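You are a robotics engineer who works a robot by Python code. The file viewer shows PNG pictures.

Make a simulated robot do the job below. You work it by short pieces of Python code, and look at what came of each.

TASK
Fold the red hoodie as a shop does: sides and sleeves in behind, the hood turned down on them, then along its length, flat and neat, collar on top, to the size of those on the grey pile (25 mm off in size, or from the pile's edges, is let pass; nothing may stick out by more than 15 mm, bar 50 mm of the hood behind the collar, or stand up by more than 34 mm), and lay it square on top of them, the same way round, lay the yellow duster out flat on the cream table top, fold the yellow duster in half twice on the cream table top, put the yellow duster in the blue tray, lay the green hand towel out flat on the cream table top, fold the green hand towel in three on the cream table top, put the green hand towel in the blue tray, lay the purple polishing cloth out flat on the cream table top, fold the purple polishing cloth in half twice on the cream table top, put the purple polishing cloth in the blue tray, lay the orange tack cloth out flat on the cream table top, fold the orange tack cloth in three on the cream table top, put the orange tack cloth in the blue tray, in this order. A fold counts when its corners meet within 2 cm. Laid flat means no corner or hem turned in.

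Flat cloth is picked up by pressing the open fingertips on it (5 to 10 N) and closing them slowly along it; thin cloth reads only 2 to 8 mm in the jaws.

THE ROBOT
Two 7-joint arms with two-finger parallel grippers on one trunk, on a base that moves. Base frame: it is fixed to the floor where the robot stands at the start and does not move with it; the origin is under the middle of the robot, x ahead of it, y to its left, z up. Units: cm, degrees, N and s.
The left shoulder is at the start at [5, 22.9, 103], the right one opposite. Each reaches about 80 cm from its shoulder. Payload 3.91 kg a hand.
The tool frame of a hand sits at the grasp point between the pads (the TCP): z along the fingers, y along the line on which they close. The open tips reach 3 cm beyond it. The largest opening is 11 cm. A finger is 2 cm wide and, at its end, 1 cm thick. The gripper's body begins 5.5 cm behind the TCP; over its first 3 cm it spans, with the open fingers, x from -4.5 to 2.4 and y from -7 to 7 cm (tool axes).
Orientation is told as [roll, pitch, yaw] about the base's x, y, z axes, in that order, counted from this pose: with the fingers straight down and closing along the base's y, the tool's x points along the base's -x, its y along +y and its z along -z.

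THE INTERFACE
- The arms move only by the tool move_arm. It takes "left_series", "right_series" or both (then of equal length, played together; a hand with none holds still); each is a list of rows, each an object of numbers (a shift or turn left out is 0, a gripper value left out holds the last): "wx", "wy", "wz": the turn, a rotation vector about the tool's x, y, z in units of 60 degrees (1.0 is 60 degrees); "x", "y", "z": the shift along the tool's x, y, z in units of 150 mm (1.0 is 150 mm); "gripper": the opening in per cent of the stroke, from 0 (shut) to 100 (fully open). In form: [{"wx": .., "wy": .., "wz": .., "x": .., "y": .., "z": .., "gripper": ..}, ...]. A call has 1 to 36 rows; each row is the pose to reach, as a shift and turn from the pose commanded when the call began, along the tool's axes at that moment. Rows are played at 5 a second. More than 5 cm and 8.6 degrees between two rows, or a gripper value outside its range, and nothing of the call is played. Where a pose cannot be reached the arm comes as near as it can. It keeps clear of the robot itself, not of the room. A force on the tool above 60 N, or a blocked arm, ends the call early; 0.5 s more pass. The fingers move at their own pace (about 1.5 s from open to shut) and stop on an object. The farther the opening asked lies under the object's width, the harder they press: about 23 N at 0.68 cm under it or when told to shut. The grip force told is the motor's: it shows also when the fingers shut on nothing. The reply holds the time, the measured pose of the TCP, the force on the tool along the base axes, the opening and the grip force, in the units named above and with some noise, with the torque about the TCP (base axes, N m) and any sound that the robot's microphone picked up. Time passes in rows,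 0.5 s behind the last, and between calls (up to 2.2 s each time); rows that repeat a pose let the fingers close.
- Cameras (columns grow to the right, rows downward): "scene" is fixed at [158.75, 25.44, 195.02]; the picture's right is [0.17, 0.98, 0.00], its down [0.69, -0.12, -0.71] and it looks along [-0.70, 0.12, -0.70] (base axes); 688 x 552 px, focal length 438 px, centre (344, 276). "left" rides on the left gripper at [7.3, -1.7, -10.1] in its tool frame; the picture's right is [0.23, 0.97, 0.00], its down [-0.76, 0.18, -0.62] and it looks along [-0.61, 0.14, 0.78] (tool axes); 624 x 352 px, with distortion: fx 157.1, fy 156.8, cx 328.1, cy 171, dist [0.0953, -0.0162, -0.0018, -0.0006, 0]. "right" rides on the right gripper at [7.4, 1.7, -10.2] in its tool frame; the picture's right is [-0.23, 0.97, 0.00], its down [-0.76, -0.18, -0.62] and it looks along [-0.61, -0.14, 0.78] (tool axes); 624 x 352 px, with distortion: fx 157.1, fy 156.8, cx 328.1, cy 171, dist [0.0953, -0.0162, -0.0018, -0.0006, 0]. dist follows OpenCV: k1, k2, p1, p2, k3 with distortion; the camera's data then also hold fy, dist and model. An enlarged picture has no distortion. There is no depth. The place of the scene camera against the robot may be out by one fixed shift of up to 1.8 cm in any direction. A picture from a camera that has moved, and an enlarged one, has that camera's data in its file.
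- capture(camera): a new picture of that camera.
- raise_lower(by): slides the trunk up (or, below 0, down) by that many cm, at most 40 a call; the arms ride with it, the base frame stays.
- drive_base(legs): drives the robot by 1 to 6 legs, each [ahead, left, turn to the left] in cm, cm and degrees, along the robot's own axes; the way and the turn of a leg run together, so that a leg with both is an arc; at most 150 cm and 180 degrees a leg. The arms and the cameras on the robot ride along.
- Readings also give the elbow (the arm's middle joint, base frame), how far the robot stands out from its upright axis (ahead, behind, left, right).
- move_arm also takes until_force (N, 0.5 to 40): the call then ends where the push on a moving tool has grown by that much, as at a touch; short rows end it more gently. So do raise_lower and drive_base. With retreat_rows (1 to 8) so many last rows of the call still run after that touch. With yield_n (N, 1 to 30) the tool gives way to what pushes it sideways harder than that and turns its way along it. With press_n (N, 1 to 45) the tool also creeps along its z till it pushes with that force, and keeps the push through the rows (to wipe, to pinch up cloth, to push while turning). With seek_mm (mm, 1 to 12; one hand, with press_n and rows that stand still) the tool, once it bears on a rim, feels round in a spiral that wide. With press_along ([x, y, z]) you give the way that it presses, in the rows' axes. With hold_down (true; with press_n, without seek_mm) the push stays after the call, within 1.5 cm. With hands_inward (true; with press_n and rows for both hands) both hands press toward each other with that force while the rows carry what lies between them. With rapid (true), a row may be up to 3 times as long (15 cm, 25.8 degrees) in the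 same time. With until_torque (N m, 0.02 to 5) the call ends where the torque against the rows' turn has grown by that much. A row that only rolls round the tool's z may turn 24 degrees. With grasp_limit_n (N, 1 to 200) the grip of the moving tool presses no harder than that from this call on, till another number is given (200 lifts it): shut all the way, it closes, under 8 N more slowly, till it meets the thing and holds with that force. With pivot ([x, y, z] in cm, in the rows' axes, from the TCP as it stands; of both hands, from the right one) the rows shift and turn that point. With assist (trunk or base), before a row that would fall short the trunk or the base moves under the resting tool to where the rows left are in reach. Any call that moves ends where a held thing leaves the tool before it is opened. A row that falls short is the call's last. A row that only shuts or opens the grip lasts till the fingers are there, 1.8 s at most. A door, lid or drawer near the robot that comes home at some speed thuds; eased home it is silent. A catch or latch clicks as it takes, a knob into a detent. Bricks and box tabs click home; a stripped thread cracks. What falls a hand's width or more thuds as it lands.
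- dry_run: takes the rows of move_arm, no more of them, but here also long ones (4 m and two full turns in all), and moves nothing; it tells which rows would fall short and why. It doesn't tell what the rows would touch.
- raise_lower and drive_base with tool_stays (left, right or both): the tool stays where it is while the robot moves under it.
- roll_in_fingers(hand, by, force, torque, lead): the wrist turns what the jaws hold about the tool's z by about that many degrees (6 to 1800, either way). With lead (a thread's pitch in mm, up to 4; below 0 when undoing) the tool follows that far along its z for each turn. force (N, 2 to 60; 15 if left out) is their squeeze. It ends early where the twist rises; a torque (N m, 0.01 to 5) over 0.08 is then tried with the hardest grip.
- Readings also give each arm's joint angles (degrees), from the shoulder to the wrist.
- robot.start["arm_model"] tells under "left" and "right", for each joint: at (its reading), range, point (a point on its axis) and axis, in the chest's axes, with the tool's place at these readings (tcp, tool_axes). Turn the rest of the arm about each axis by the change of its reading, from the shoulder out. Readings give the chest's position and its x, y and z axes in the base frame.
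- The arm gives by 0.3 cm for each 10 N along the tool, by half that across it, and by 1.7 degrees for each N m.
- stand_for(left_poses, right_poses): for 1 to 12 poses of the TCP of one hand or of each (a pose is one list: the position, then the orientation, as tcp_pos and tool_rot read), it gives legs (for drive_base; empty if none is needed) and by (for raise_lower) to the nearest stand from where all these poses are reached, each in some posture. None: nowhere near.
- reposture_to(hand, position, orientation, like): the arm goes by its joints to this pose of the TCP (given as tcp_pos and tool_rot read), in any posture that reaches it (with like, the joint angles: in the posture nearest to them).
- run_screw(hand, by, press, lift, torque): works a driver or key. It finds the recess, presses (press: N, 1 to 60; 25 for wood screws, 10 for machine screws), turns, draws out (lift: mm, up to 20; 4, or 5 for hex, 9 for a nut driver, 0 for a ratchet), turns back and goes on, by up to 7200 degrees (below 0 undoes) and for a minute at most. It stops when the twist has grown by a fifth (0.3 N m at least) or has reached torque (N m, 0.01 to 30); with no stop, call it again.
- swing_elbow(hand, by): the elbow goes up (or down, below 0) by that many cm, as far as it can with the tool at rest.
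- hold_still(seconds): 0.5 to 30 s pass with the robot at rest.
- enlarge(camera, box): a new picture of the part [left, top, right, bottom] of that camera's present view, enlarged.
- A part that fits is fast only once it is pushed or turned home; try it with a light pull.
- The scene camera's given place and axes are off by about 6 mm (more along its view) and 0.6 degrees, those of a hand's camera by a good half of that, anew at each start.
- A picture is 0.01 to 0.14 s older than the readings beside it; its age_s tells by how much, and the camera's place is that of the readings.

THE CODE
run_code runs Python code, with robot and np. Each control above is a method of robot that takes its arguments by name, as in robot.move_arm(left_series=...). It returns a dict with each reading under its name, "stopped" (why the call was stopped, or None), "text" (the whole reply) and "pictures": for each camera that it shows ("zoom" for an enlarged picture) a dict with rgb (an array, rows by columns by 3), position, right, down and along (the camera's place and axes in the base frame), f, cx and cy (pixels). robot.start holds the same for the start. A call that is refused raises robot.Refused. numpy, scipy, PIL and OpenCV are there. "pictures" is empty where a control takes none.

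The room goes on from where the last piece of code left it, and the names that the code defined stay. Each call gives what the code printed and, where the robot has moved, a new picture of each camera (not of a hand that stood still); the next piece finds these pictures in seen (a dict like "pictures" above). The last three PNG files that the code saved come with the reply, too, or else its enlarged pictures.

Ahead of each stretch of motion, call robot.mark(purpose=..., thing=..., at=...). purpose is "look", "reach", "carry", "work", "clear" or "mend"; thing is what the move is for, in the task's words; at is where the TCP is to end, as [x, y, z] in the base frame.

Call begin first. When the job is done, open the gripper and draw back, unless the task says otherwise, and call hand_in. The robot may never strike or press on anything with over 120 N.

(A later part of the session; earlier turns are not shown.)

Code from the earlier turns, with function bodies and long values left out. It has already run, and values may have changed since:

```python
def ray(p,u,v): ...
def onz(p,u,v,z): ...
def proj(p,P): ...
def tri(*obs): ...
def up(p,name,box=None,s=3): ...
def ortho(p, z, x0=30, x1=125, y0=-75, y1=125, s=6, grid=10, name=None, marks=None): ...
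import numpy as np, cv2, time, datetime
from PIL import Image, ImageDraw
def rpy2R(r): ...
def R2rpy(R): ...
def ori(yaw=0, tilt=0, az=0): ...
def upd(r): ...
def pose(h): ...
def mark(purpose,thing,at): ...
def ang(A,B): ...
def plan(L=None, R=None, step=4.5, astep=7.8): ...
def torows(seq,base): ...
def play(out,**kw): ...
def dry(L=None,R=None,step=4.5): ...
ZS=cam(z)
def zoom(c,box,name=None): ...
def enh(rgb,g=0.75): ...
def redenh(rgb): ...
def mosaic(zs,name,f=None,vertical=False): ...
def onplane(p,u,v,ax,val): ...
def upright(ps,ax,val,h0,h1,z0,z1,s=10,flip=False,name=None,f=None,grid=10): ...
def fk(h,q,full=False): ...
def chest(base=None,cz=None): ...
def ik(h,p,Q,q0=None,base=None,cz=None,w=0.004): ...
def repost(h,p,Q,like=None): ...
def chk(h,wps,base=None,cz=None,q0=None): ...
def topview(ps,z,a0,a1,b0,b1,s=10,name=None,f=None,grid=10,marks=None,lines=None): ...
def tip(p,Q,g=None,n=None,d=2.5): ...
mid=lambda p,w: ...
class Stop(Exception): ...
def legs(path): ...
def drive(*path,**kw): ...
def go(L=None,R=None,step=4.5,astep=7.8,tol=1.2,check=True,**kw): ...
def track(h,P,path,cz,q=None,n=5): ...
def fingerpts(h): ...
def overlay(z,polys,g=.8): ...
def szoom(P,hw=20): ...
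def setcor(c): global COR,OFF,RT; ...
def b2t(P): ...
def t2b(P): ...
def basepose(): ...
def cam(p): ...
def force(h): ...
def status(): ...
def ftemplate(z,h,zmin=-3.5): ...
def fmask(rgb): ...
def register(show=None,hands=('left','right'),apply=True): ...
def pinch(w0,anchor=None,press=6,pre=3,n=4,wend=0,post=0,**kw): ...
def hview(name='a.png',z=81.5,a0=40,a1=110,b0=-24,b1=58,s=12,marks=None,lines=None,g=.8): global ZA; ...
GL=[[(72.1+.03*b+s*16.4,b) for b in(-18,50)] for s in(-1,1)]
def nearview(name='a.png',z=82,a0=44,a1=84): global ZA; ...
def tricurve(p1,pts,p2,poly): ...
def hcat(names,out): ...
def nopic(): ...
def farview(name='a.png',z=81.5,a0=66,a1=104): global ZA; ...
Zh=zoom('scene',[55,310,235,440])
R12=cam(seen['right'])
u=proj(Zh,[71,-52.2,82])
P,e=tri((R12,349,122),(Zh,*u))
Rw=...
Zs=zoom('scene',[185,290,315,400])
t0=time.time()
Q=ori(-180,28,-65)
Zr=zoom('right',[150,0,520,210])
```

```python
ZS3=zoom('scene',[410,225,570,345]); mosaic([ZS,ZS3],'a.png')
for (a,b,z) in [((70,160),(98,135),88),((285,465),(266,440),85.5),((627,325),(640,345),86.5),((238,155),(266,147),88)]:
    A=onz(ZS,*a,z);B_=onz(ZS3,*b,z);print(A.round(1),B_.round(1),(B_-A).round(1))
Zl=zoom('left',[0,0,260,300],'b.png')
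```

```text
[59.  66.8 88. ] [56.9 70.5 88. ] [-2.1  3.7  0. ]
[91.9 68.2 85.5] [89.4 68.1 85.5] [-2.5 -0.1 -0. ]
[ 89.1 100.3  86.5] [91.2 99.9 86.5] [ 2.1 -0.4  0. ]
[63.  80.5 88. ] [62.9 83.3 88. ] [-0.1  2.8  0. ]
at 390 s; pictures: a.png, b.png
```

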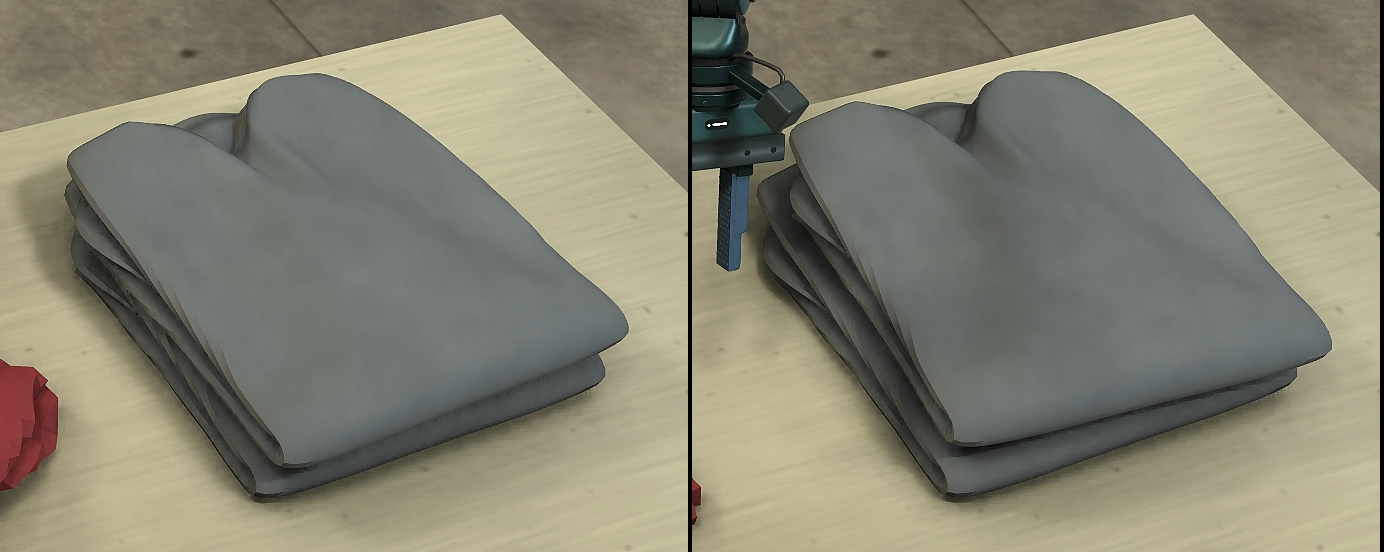

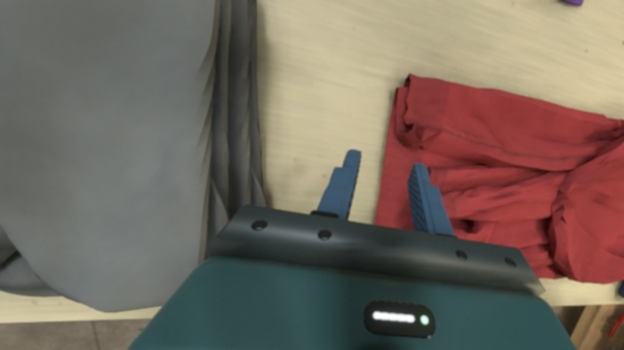

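```python
ZL4=zoom('left',[0,130,230,300]); Image.fromarray(enh(ZL4['rgb'],.7)).save('b.png')
ZS4=zoom('scene',[415,232,495,296]); Image.fromarray(enh(ZS4['rgb'],.7)).save('a.png')
for p,z in(((72,262),81),((66,190),84),((255,497),80.5),((250,480),82)): print(onz(ZS,*p,z).round(1))
print(ZL4['position'])
```

```text
[64.  65.5 81. ]
[58.5 67.2 84. ]
[90.7 67.6 80.5]
[90.1 67.1 82. ]
[ 76.39566126  55.27142268 109.6       ]
at 390 s; pictures: b.png, a.png
```

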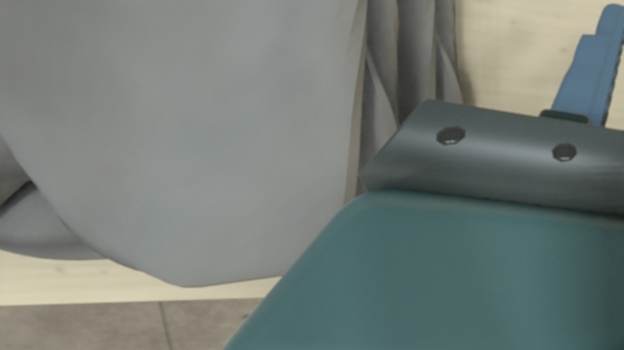

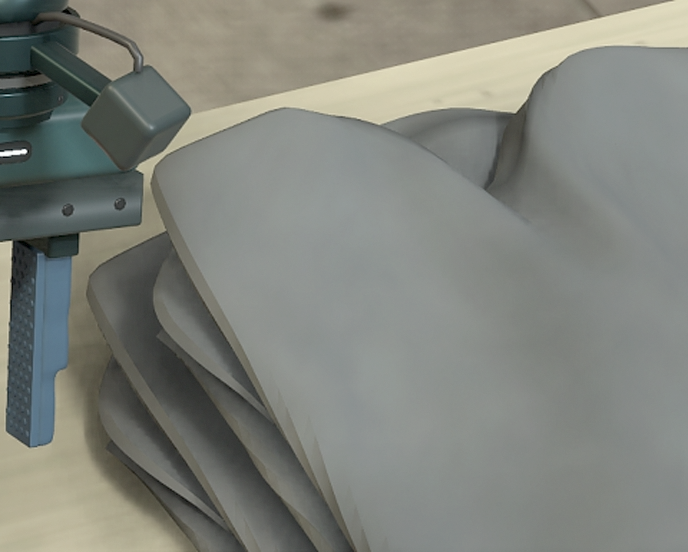

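```python
print(tri((ZS4,285,108),(ZL4,180,287)))
print('V',tri((ZS4,487,188),(ZL4,30,181)))
print('hood',onz(ZL4,60,259,87.5),onz(ZS4,450,108,87.5),onz(ZL4,60,259,86),onz(ZS4,450,108,86))
for z in(85,86,87):print(z,onz(ZS3,266,442,z).round(1),onz(ZS3,450,415,z).round(1),onz(ZS3,632,353,z).round(1))
print('same corner, lower/upper',onz(ZS,255,497,80.3).round(1),onz(ZS,430,440,80.6).round(1),onz(ZS,600,388,80.6).round(1))
```

```text
(array([52.24848192, 79.9326758 , 85.16458318]), [0.18, 0.18])
V (array([59.79308165, 85.70906547, 85.05732694]), [0.18, 0.18])
hood [56.805678   82.22833633 87.5       ] [56.66091561 85.17951746 87.5       ] [55.47604113 84.0579911  86.        ] [55.20842584 86.36532856 86.        ]
85 [89.2 68.4 85. ] [91.5 82.9 85. ] [ 90.7 100.1  85. ]
86 [89.9 67.7 86. ] [92.1 82.2 86. ] [91.3 99.2 86. ]
87 [90.5 67.1 87. ] [92.7 81.4 87. ] [92.  98.3 87. ]
same corner, lower/upper [90.6 67.7 80.3] [90.4 83.3 80.6] [90.2 99.3 80.6]
at 390 s; pictures: none, as the robot has not moved
```

```python
t0=time.time()
B=np.array([26.5,-2,0.])
mark('reach','red hoodie collar',[82.5,-14,85])
# hands take their places relative to the robot on the way
go(L=[tip([84,26,100],ori(180,12,-40),5.8)],R=[tip([60,8,100],ori(-180,3,0),5.8)])
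drive(B); register()
QL=ori(180,10,0);QR=ori(-180,0,0)
chk('left',[tip([82.5,-13.9,81],QL)]);chk('right',[tip([60.5,-13,81],QR)])
go(L=[tip([82,-12.5,93],QL,5.8)],R=[tip([60,-12,93],QR,5.8)]); status()
Zl=zoom('left',[190,0,470,190]); Zr=zoom('right',[190,0,470,190]); mosaic([Zl,Zr],'b.png',lambda x:enh(x,.9),True)
topview([Zl],83,72,94,-24,-2,s=16,name='c.png',f=lambda x:enh(x,.9),grid=2);topview([Zr],83,50,72,-24,-2,s=16,name='d.png',f=lambda x:enh(x,.9),grid=2);hcat(['c.png','d.png'],'a.png');print(time.time()-t0)
```

```text
left score 0.58 shift [ 0.13 -0.03]
right score 0.78 shift [-0.25  0.03]
COR [ 0.07 -1.36  0.96]
l [ 82. -14.  83.] [ 90 -18 -90  39 -98  84  58] err 0.0 elbow [ 61.  10. 102.]
r [ 60. -13.  84.] [ 108   39 -108  127  -83   76   86] err 0.0 elbow [ 56. -42. 109.]
L tip [ 81.8 -12.6  92.9] z [ 0.17 -0.01 -0.99] y [ 0.   -1.    0.01] w 5.8 F [0.5 0.2 0.8] q [102, -16, -85, 39, -92, 94, 55]
R tip [ 60.  -11.8  92.8] z [-0.  0. -1.] y [ 0. -1. -0.] w 5.84 F [ 0.5 -0.8 -0.7] q [120, 37, -97, 122, -64, 87, 82]
base [26.8 -1.2 -0.1] chest 102.35 t 395.6 | 10:26
10.720653533935547
at 396 s; pictures: scene, right, left, b.png, a.png
```

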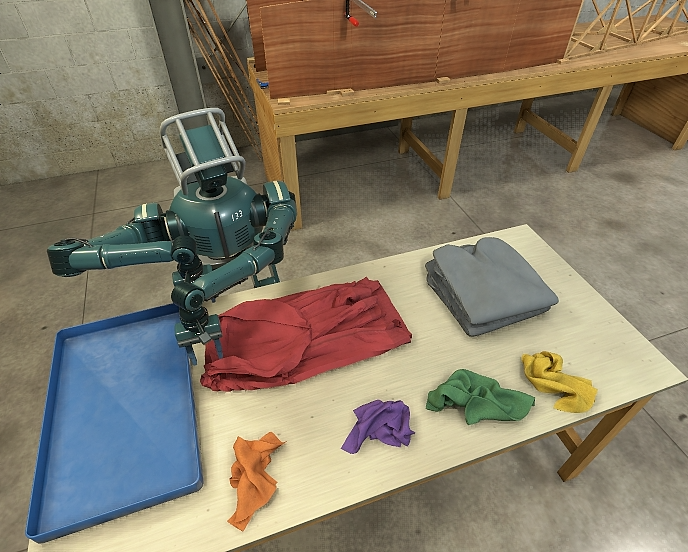

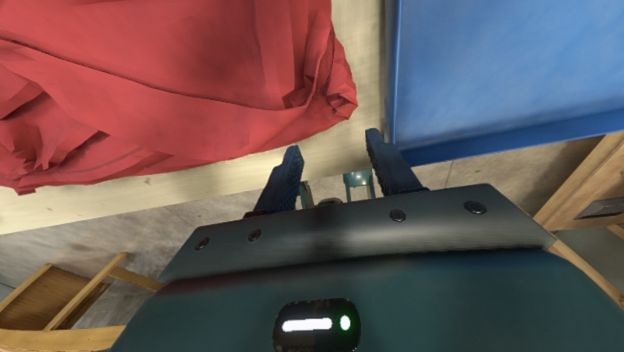

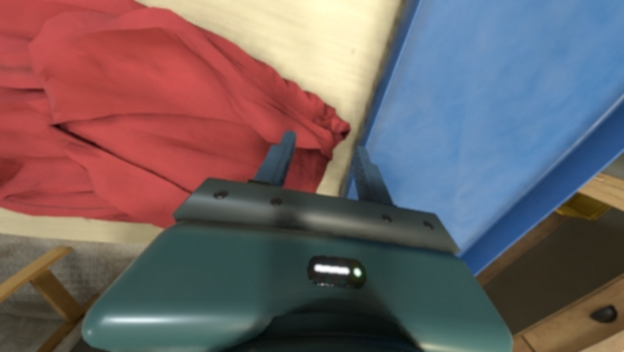

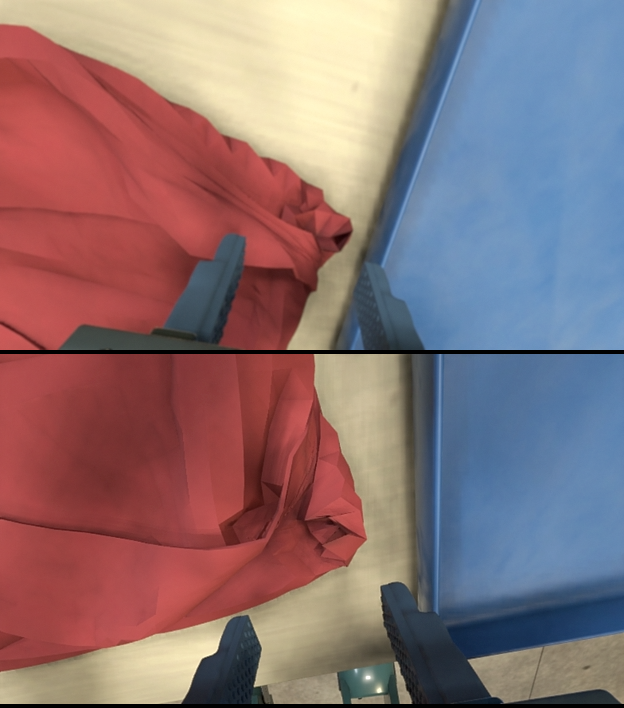

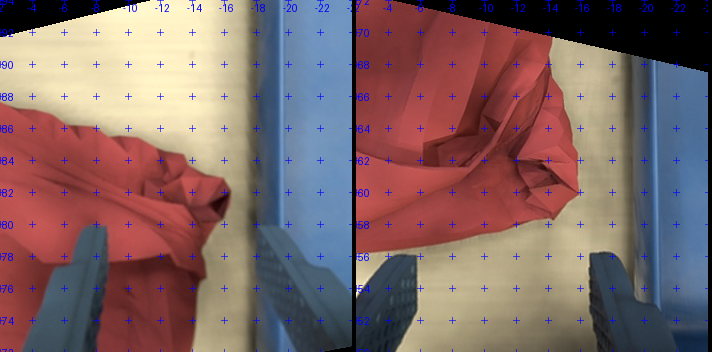

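```python
t0=time.time()
go(L=[tip([83,-13.4,86],QL,6,d=3),tip([83,-13.4,81.3],QL,6,3,d=3)],R=[tip([60.2,-13.2,86],QR,6,d=3),tip([60.2,-13.2,81.3],QR,6,3,d=3)]); status()
r=pinch({'left':6,'right':6},{'left':[0,1,0],'right':[0,1,0]},pre=1,n=4,post=1); status(); nopic(); print(time.time()-t0)
```

```text
L tip [ 83.1 -13.2  82.3] z [ 0.18  0.01 -0.98] y [ 0.   -1.   -0.01] w 5.98 F [-0.6 -1.9  9.9] q [92, -18, -91, 37, -97, 85, 55]
R tip [ 60.1 -13.2  82. ] z [ 0.01 -0.   -1.  ] y [-0. -1.  0.] w 6.05 F [-0.4 -0.   0.6] q [109, 39, -108, 127, -82, 77, 86]
base [26.8 -1.2 -0.1] chest 102.46 t 397.2 | 10:28
L tip [ 83.1 -10.4  82.3] z [ 0.18  0.   -0.98] y [ 0. -1. -0.] w 0.07 F [ 0.9 -1.3  4.1] q [92, -11, -91, 47, -96, 85, 58]
R tip [ 60.3 -10.6  81.7] z [ 0. -0. -1.] y [-0.01 -1.    0.  ] w 0.87 F [ 0.1 -2.4  3.9] q [107, 33, -106, 125, -82, 77, 89]
base [26.8 -1.2 -0.1] chest 102.45 t 399.4 | 10:29
114.22604298591614
at 400 s; pictures: scene, right, left, none.png
```

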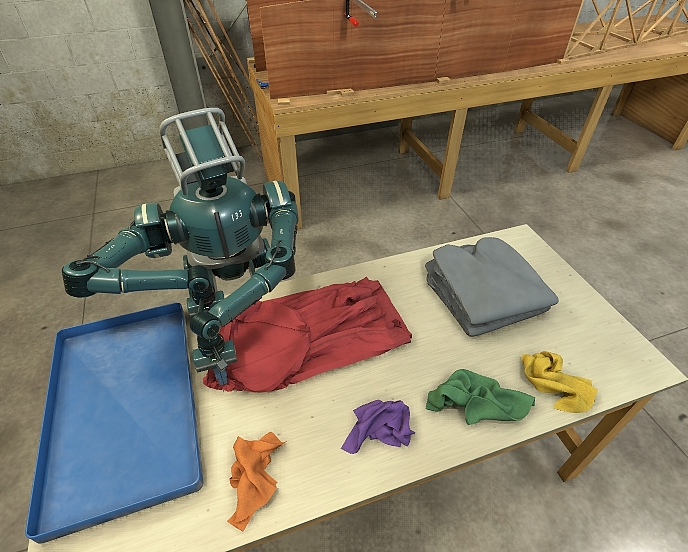

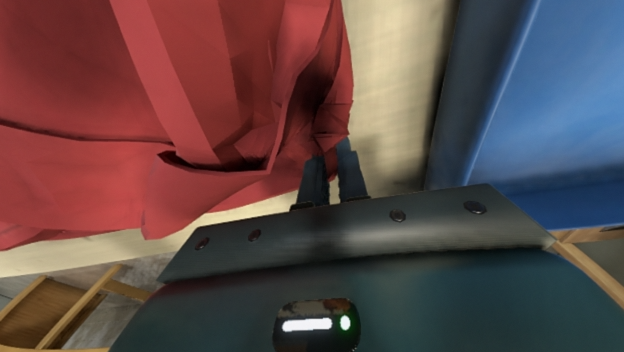

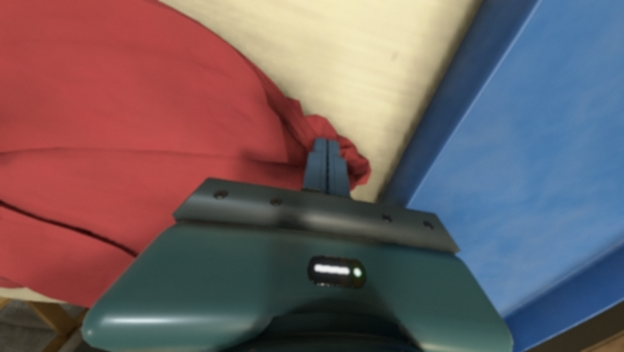

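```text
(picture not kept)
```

```python
t0=time.time()
mark('mend','red hoodie collar',[84,-12,93])
go(L=[tip([83.5,-11.5,86],QL,1,2),tip([85,-12,91],ori(150,10,60),6)]); status()
Zl=zoom('left',[170,0,490,200]); Image.fromarray(enh(Zl['rgb'],.9)).save('b.png')
Zs=zoom('scene',[180,310,310,410]);Image.fromarray(enh(Zs['rgb'],.85)).save('c.png')
topview([Zl],82,70,96,-22,8,s=16,name='a.png',f=lambda x:enh(x,.9),grid=2);print(time.time()-t0)
```

```text
Traceback (most recent call last):
  File "code128", line 4, in <module>
    go(L=[tip([83.5,-11.5,86],QL,1,2),tip([85,-12,91],ori(150,10,60),6)]); status()
    ~~^^^^^^^^^^^^^^^^^^^^^^^^^^^^^^^^^^^^^^^^^^^^^^^^^^^^^^^^^^^^^^^^^^^
  File "code63", line 11, in go
    if e>0.8: raise Stop(f'{h} row {i} {p.round(1)} err {e:.1f} q {q.round()} (nothing moved)')
              ^^^^^^^^^^^^^^^^^^^^^^^^^^^^^^^^^^^^^^^^^^^^^^^^^^^^^^^^^^^^^^^^^^^^^^^^^^^^^^^^^
Stop: left row 4 [ 84.1 -12.   91.5] err 1.5 q [ 99. -20. -90.  30. -91.  94.  31.] (nothing moved)
at 400 s; pictures: none, as the robot has not moved
```

```python
t0=time.time()
go(L=[tip([83.5,-10.5,86],QL,1,2),tip([85,-10,91],ori(180,16,0),6)]); status()
Zl=zoom('left',[170,0,490,200]); Image.fromarray(enh(Zl['rgb'],.9)).save('b.png')
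Zs=zoom('scene',[180,310,310,410]);Image.fromarray(enh(Zs['rgb'],.85)).save('c.png')
topview([Zl],82,70,96,-22,8,s=16,name='a.png',f=lambda x:enh(x,.9),grid=2);print(time.time()-t0)
```

```text
L tip [ 84.9 -10.   90.9] z [ 0.28  0.   -0.96] y [ 0. -1.  0.] w 5.97 F [ 0.2  0.2 -0.5] q [100, -11, -88, 46, -96, 88, 56]
R tip [ 60.3 -10.6  81.7] z [-0. -0. -1.] y [-0.01 -1.    0.  ] w 0.87 F [-0.8 -1.3  3.8] q [107, 33, -106, 125, -82, 77, 89]
base [26.8 -1.2 -0.1] chest 102.45 t 400.9 | 10:30
42.640289306640625
at 401 s; pictures: scene, left, b.png, c.png, a.png
```

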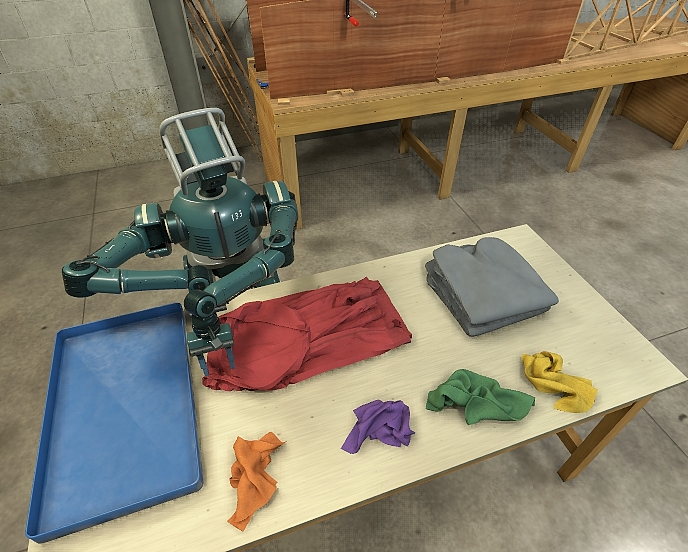

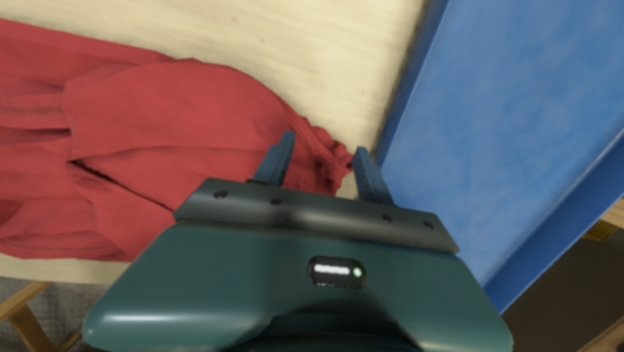

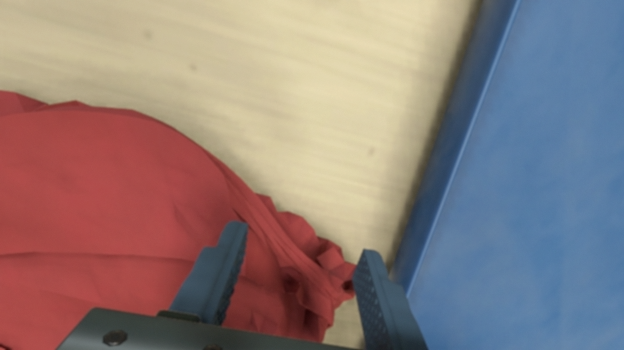

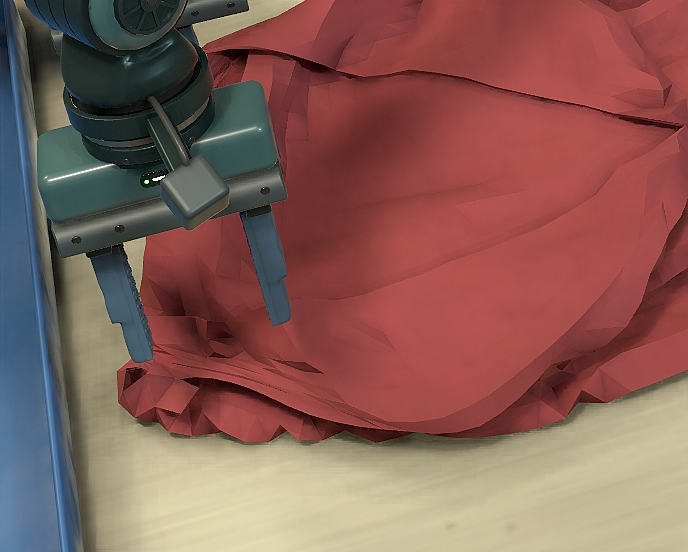

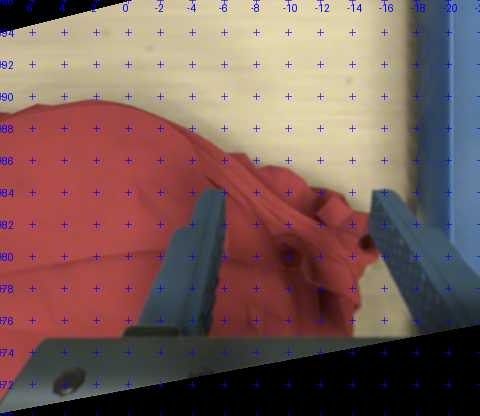

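```python
t0=time.time()
QL=ori(180,12,0)
go(L=[tip([82.8,-14.4,86],QL,4.2,d=3),tip([82.8,-14.4,81.2],QL,4.2,3,d=3)]); status()
r=pinch({'left':4.2},pre=2,n=3,post=1,press=7); status(); nopic(); print(time.time()-t0)
```

```text
L tip [ 82.7 -14.5  82.1] z [ 0.21  0.   -0.98] y [ 0. -1. -0.] w 4.22 F [ 0.4 -0.1  8.5] q [92, -19, -92, 38, -98, 83, 58]
R tip [ 60.3 -10.6  81.7] z [ 0. -0. -1.] y [-0.01 -1.    0.  ] w 0.86 F [ 1.  -1.2  2.7] q [107, 33, -106, 125, -82, 77, 89]
base [26.8 -1.2 -0.1] chest 102.47 t 402.7 | 10:31
L tip [ 82.7 -14.4  81.7] z [ 0.2  -0.   -0.98] y [-0. -1.  0.] w 0.45 F [-0.8  0.2  6.5] q [91, -19, -92, 38, -97, 83, 57]
R tip [ 60.3 -10.6  81.7] z [ 0. -0. -1.] y [-0.01 -1.    0.  ] w 0.86 F [ 0.2 -1.   3.1] q [107, 33, -106, 125, -82, 77, 89]
base [26.8 -1.2 -0.1] chest 102.45 t 409.9 | 10:34
164.92267751693726
at 410 s; pictures: scene, left, none.png
```

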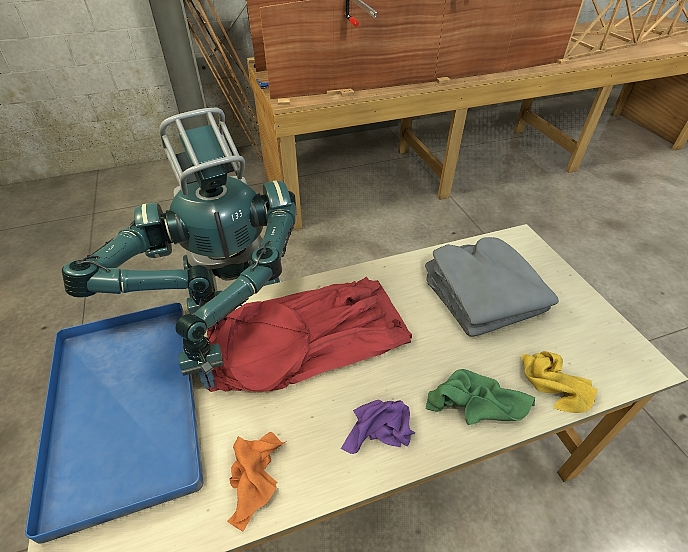

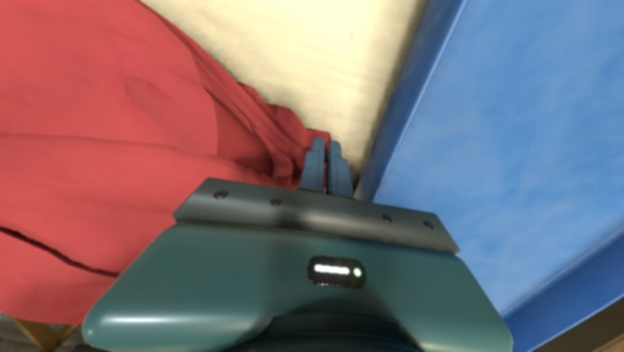

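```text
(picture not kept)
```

```python
t0=time.time()
mark('work','red hoodie collar',[85,46,90])
go(L=[tip([83.5,-11,92],ori(180,12,0),0,4),tip([84.5,-2,104],ori(180,15,-20),0,5)],R=[tip([60,-8,91],ori(-180,0,0),0,4),tip([59.8,0,101.5],ori(-180,8,-60),0,5)]); status()
Zs=zoom('scene',[180,260,340,410]);Image.fromarray(enh(Zs['rgb'],.8)).save('a.png');print(time.time()-t0)
```

```text
L tip [ 84.3  -2.1 103.7] z [ 0.25 -0.09 -0.97] y [-0.01 -1.    0.09] w 0.26 F [0.4 0.4 0.2] q [111, 2, -80, 50, -88, 98, 50]
R tip [ 59.7  -0.  101.2] z [ 0.07 -0.11 -0.99] y [-0.   -0.99  0.11] w 0.84 F [ 0.2 -0.1 -1.6] q [127, 10, -90, 98, -57, 98, 89]
base [26.8 -1.2 -0.1] chest 102.27 t 412.6 | 10:35
54.7081344127655
at 413 s; pictures: scene, right, left, a.png
```

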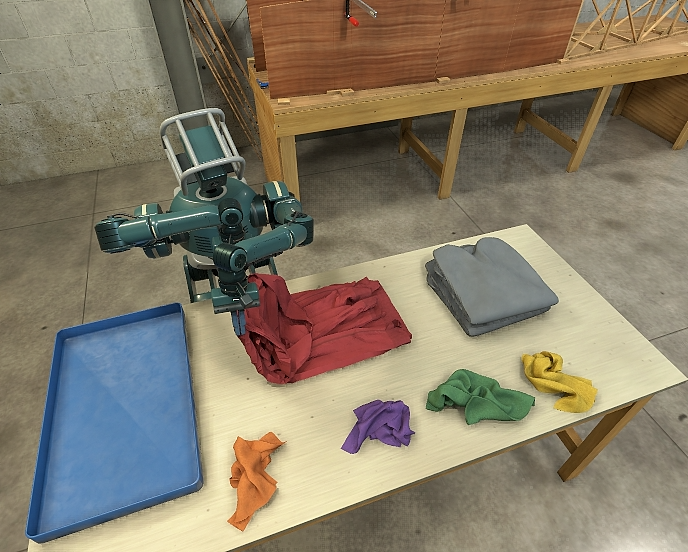

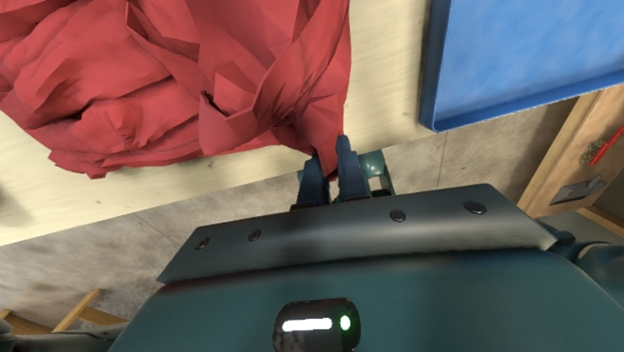

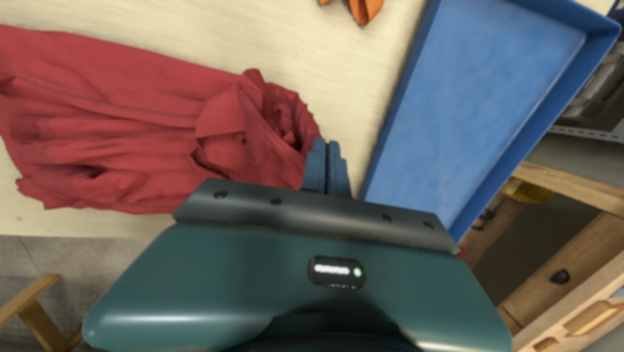

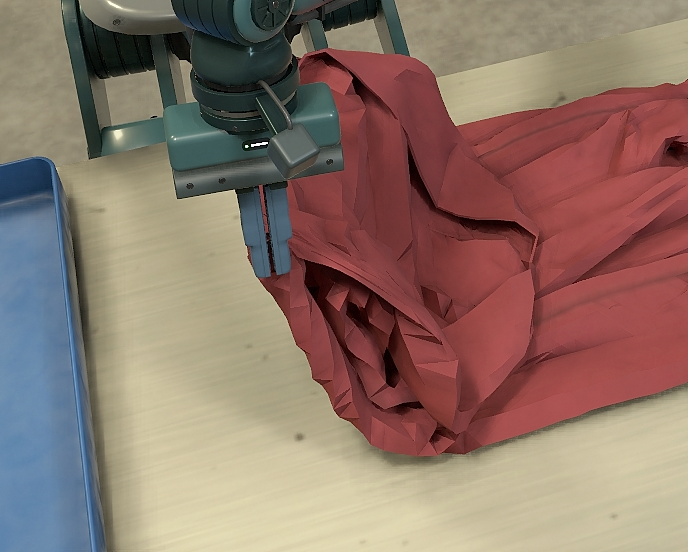

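```python
Zl=zoom('left',[210,50,400,200]); Image.fromarray(enh(Zl['rgb'],.8)).save('b.png')
Zr=zoom('right',[170,0,450,190]); Image.fromarray(enh(Zr['rgb'],.8)).save('a.png')
```

```text
at 413 s; pictures: b.png, a.png
```

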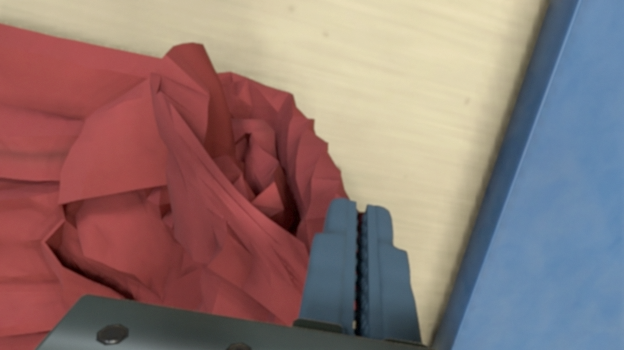

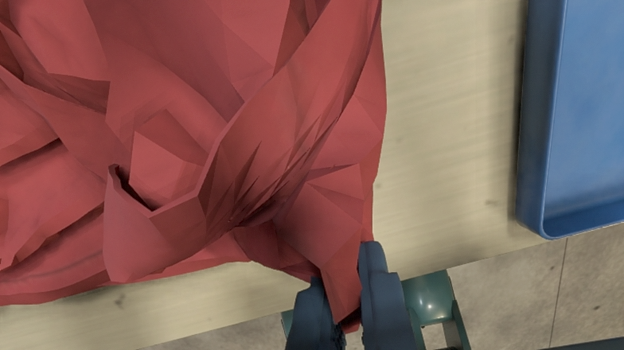

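```python
t0=time.time()
go(L=[tip([84.5,1,109.5],ori(180,15,-25),0,3)],R=[tip([60,2,106.5],ori(-180,12,-60),0,3)])
drive([26.5,28,0]); status()
Zs=zoom('scene',[250,240,440,410]);Image.fromarray(enh(Zs['rgb'],.8)).save('a.png');print(time.time()-t0)
```

```text
L tip [ 84.3  30.1 109.6] z [ 0.24 -0.11 -0.97] y [-0.01 -0.99  0.11] w 0.26 F [ 0.1  0.5 -0.9] q [116, 2, -78, 41, -86, 103, 43]
R tip [ 59.8  31.2 106.5] z [ 0.11 -0.19 -0.98] y [-0.   -0.98  0.19] w 0.84 F [-0.7  0.3 -1.2] q [135, 2, -91, 86, -53, 104, 83]
base [26.3 27.5  0.1] chest 102.3 t 417.5 | 10:37
81.53918838500977
at 418 s; pictures: scene, right, left, a.png
```

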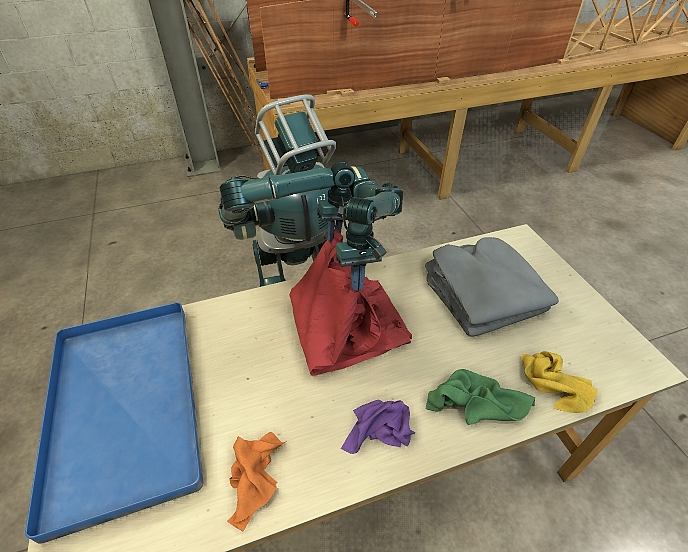

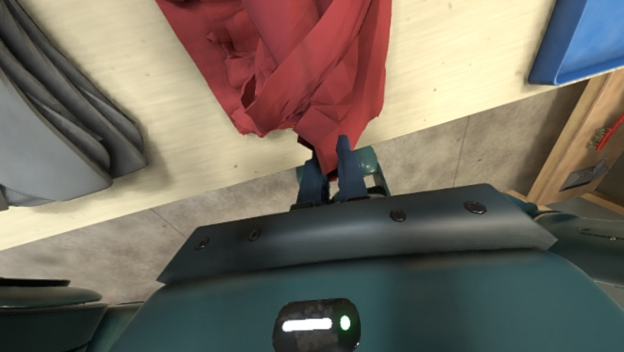

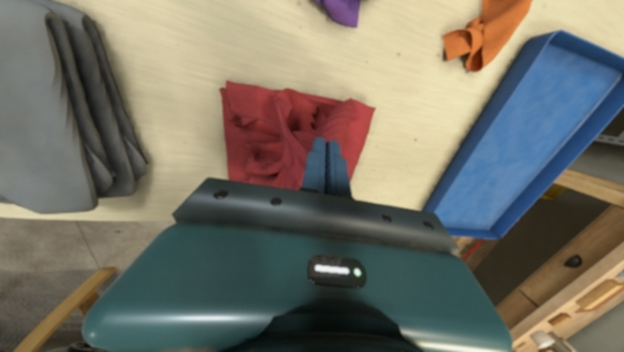

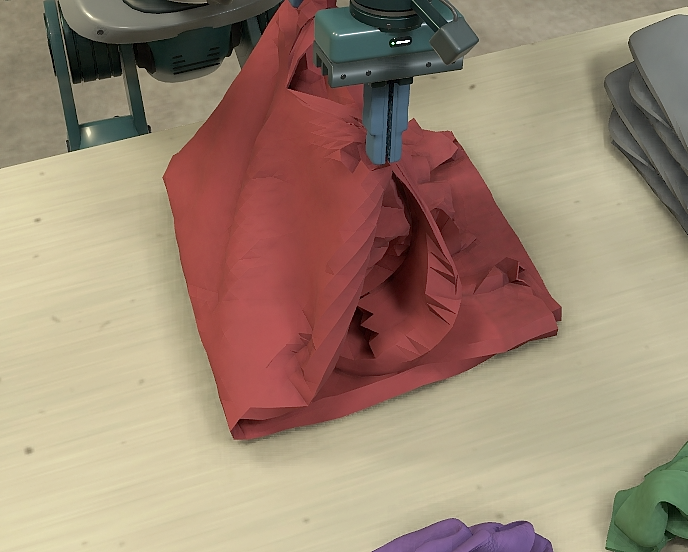

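```python
import inspect
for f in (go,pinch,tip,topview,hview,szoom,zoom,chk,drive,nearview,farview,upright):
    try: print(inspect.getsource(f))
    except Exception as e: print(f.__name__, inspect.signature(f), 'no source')
status()
```

```text
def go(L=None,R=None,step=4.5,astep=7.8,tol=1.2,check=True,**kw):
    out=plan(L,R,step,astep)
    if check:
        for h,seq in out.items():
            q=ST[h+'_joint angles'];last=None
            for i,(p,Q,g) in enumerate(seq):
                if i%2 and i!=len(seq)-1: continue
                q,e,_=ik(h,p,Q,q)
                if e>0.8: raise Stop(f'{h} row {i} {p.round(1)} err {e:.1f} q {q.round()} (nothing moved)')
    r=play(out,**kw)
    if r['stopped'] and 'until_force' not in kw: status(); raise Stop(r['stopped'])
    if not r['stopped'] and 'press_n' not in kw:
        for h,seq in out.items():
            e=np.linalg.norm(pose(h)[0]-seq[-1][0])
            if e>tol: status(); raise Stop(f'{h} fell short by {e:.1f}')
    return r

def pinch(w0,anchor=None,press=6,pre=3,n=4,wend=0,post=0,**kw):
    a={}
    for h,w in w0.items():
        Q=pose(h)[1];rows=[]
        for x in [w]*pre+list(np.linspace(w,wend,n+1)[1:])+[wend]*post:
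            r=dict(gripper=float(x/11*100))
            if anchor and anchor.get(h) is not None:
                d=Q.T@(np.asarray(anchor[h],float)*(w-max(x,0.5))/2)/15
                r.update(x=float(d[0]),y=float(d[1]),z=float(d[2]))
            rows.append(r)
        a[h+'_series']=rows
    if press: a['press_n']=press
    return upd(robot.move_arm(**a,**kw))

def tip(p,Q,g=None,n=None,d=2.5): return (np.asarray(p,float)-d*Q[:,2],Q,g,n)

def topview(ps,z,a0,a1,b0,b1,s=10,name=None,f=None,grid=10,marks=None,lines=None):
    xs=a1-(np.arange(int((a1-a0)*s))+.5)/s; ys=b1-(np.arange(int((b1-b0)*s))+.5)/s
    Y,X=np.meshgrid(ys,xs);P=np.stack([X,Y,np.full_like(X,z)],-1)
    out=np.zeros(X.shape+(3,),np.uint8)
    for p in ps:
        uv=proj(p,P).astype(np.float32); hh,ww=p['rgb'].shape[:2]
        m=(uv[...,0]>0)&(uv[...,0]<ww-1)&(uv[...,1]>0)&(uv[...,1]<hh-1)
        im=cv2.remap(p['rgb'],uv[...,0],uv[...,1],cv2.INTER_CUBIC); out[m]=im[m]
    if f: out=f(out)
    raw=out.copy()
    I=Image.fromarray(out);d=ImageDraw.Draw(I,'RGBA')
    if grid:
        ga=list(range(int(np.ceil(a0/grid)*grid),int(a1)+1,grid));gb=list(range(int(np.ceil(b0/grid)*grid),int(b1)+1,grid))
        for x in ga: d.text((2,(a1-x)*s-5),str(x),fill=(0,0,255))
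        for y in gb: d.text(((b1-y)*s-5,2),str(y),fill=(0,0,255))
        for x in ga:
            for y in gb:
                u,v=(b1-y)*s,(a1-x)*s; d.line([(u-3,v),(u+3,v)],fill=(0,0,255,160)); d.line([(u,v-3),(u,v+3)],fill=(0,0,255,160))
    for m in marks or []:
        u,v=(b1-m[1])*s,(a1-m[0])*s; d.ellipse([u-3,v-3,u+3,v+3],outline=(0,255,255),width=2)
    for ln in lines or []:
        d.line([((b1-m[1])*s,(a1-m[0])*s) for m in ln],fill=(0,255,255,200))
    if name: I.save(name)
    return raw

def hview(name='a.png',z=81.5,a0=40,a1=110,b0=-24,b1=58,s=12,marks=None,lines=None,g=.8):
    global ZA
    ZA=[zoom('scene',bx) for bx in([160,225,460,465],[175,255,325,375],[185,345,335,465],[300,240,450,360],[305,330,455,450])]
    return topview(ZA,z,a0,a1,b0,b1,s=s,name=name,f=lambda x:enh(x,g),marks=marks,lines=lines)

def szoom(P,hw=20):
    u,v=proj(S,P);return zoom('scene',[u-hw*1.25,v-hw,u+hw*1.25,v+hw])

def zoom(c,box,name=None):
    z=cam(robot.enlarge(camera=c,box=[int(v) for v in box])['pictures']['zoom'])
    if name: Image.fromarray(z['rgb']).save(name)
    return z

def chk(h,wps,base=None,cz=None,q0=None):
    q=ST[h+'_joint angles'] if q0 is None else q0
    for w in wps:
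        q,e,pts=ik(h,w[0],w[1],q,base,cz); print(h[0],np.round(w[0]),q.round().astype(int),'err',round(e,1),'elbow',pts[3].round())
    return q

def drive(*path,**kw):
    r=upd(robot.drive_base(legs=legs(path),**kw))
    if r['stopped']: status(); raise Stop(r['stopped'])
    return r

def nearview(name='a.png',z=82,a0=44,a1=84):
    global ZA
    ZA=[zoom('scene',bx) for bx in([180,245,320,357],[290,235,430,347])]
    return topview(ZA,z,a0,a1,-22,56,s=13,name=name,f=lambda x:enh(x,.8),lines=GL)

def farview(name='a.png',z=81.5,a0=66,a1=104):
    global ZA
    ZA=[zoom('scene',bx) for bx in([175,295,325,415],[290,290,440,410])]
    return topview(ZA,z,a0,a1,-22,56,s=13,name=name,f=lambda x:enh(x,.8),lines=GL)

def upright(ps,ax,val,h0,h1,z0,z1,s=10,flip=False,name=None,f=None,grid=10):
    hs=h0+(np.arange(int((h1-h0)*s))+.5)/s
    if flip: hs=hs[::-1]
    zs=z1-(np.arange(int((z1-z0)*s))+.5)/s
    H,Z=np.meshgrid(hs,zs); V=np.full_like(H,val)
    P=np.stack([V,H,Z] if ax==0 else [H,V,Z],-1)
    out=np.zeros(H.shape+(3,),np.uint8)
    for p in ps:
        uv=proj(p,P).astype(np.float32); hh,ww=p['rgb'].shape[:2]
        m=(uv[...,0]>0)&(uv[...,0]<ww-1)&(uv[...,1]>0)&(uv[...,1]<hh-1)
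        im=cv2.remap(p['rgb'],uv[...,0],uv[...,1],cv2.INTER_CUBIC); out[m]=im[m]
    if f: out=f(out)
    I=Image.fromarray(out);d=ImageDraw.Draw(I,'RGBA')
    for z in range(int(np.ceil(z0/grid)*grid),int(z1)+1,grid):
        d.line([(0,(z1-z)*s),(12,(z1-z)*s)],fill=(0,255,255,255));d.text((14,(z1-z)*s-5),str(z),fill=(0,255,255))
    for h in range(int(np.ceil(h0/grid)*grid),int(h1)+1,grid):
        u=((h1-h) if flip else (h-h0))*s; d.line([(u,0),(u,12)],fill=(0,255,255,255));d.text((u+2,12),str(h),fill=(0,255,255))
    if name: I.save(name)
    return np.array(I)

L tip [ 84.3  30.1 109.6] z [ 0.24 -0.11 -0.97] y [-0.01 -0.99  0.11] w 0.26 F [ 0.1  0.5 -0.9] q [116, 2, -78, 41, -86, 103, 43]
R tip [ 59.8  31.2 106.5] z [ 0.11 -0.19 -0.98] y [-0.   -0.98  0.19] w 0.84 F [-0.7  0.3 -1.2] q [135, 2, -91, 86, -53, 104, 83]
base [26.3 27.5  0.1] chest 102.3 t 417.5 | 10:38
at 418 s; pictures: none, as the robot has not moved
```

```python
S=cam(robot.capture(camera='scene')['pictures']['scene'])
Image.fromarray(S['rgb']).resize((1376,1104),Image.LANCZOS).save('s.png')
z=zoom('scene',[250,190,470,370],'b.png')
l=cam(robot.capture(camera='left')['pictures']['left']);r=cam(robot.capture(camera='right')['pictures']['right'])
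Image.fromarray(np.vstack([enh(l['rgb'],.8),enh(r['rgb'],.8)])).resize((936,1056),Image.LANCZOS).save('c.png')
```

```text
at 419 s; pictures: s.png, b.png, c.png
```

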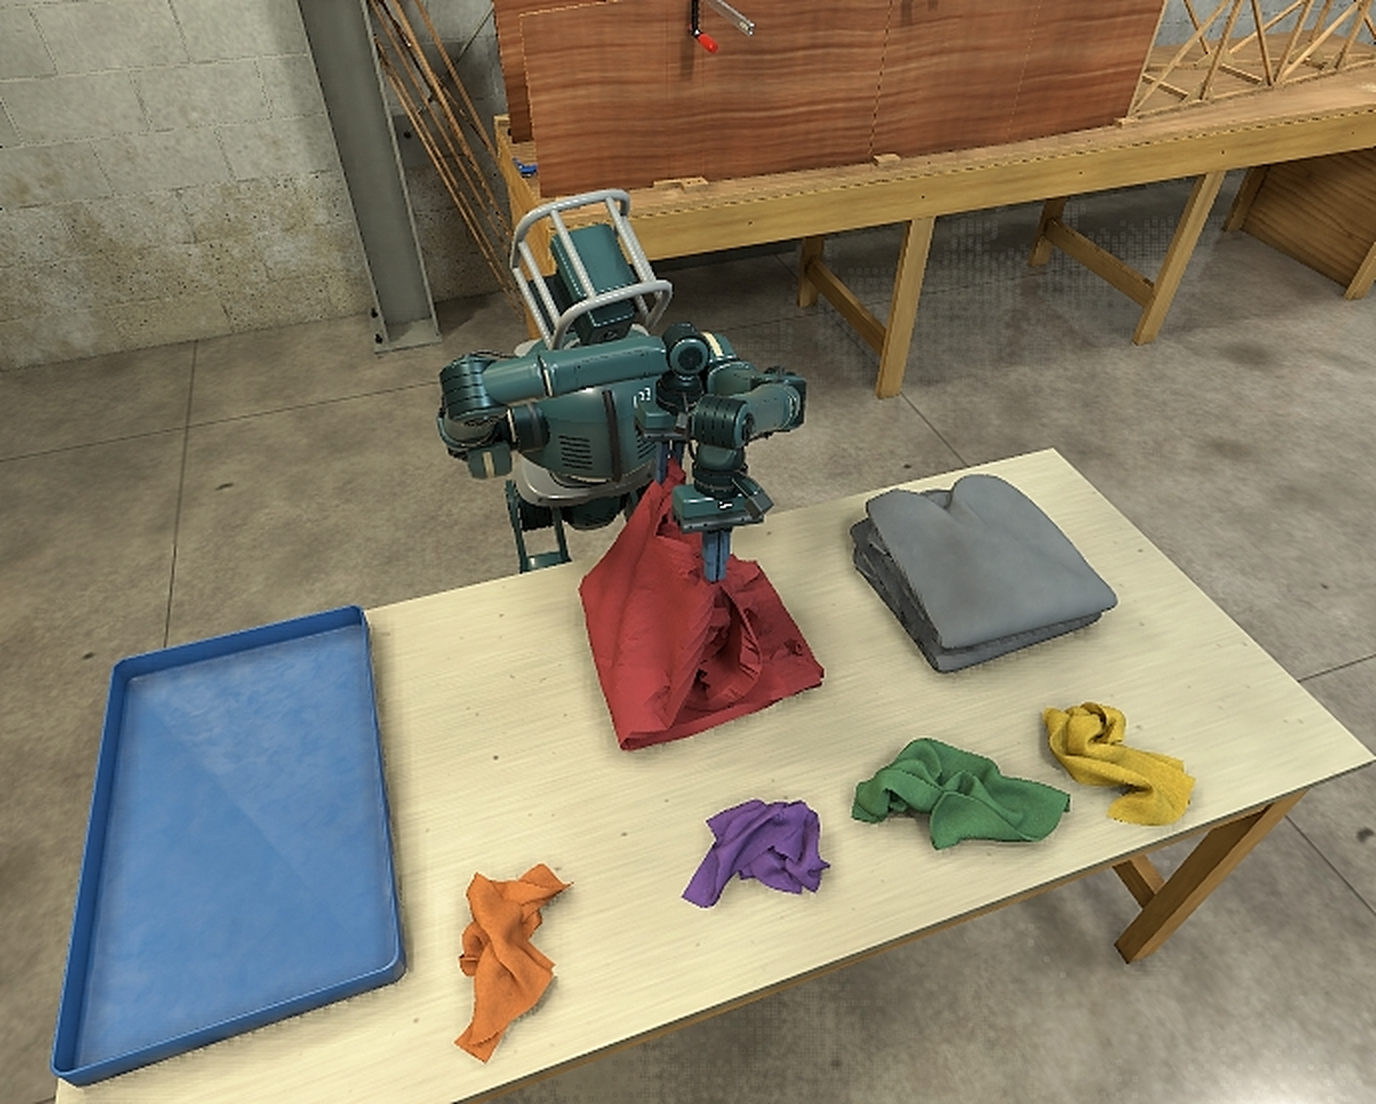

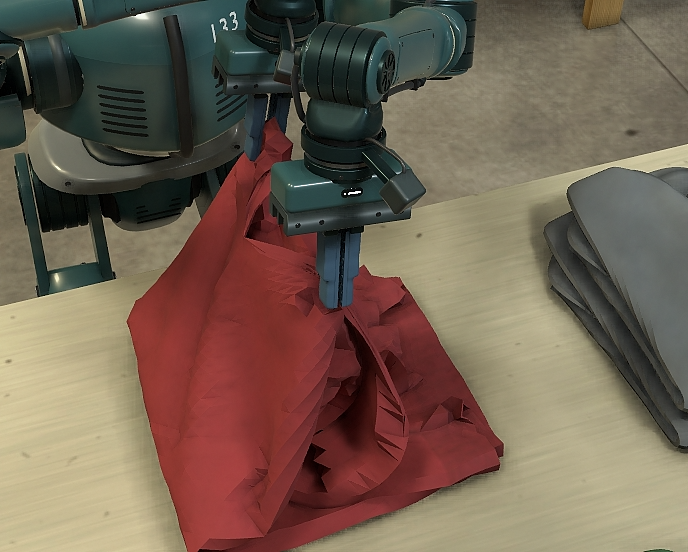

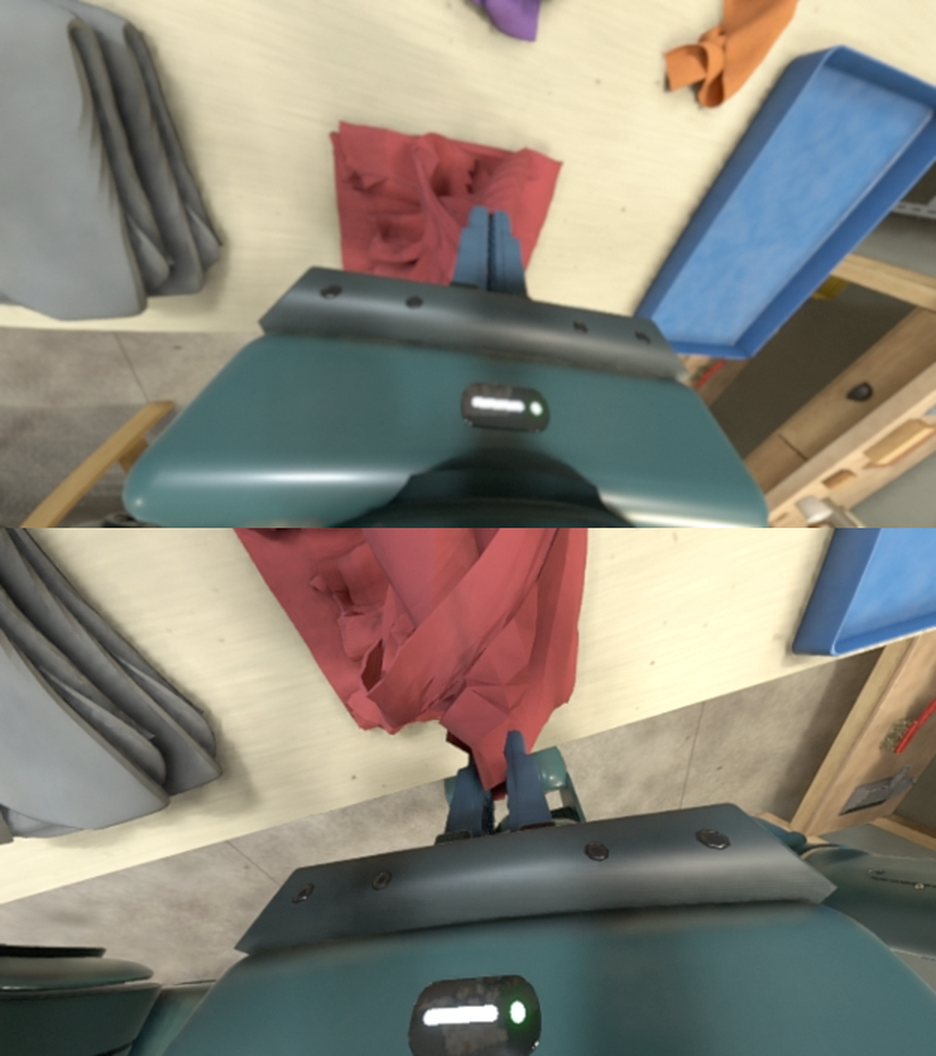

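```python
QL=ori(180,25,-60);QR=ori(-180,15,-75)
Lw=[tip((85,39.5,106),ori(180,17,-35)),tip((85.3,46.5,98.5),ori(180,21,-50)),tip((85.6,50,90),QL)]
Rw=[tip((59.3,39,103),ori(-180,13,-65)),tip((58.9,44.5,96.5),ori(-180,14,-70)),tip((58.6,47,89),QR)]
chk('left',Lw);chk('right',Rw)
print()
chk('left',Lw,base=[26.3,37,0]);chk('right',Rw,base=[26.3,37,0])
hview('a.png',z=81,a0=44,a1=100,b0=0,b1=64);
```

```text
l [ 84.  40. 108.] [110  21 -77  61 -85 100  42] err 0.0 elbow [ 59.  60. 113.]
l [ 85.  47. 101.] [100  37 -75  72 -84  91  38] err 0.0 elbow [ 57.  67. 107.]
l [85. 51. 92.] [ 89  45 -75  76 -82  82  31] err 0.0 elbow [ 55.  71. 102.]
r [ 59.  40. 105.] [132 -13 -93  73 -53 102  85] err 0.0 elbow [ 54.  14. 122.]
r [59. 45. 99.] [121 -20 -90  71 -64 101  91] err 1.9 elbow [ 56.  17. 117.]
r [58. 48. 91.] [107 -20 -90  76 -76  99  96] err 4.4 elbow [ 59.  17. 111.]

l [ 84.  40. 108.] [111   8 -77  52 -86  98  47] err 0.0 elbow [ 60.  62. 114.]
l [ 85.  47. 101.] [101  26 -76  71 -86  89  47] err 0.0 elbow [ 60.  72. 108.]
l [85. 51. 92.] [ 90  35 -76  77 -86  79  42] err 0.0 elbow [ 58.  76. 103.]
r [ 59.  40. 105.] [133   5 -93  94 -54 100  87] err 0.0 elbow [ 54.  13. 123.]
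r [59. 45. 99.] [128  -6 -97  90 -56  94  91] err 0.0 elbow [ 56.  20. 121.]
r [58. 48. 91.] [ 121  -14 -103   88  -60   88   94] err 0.0 elbow [ 57.  23. 117.]
at 419 s; pictures: a.png
```

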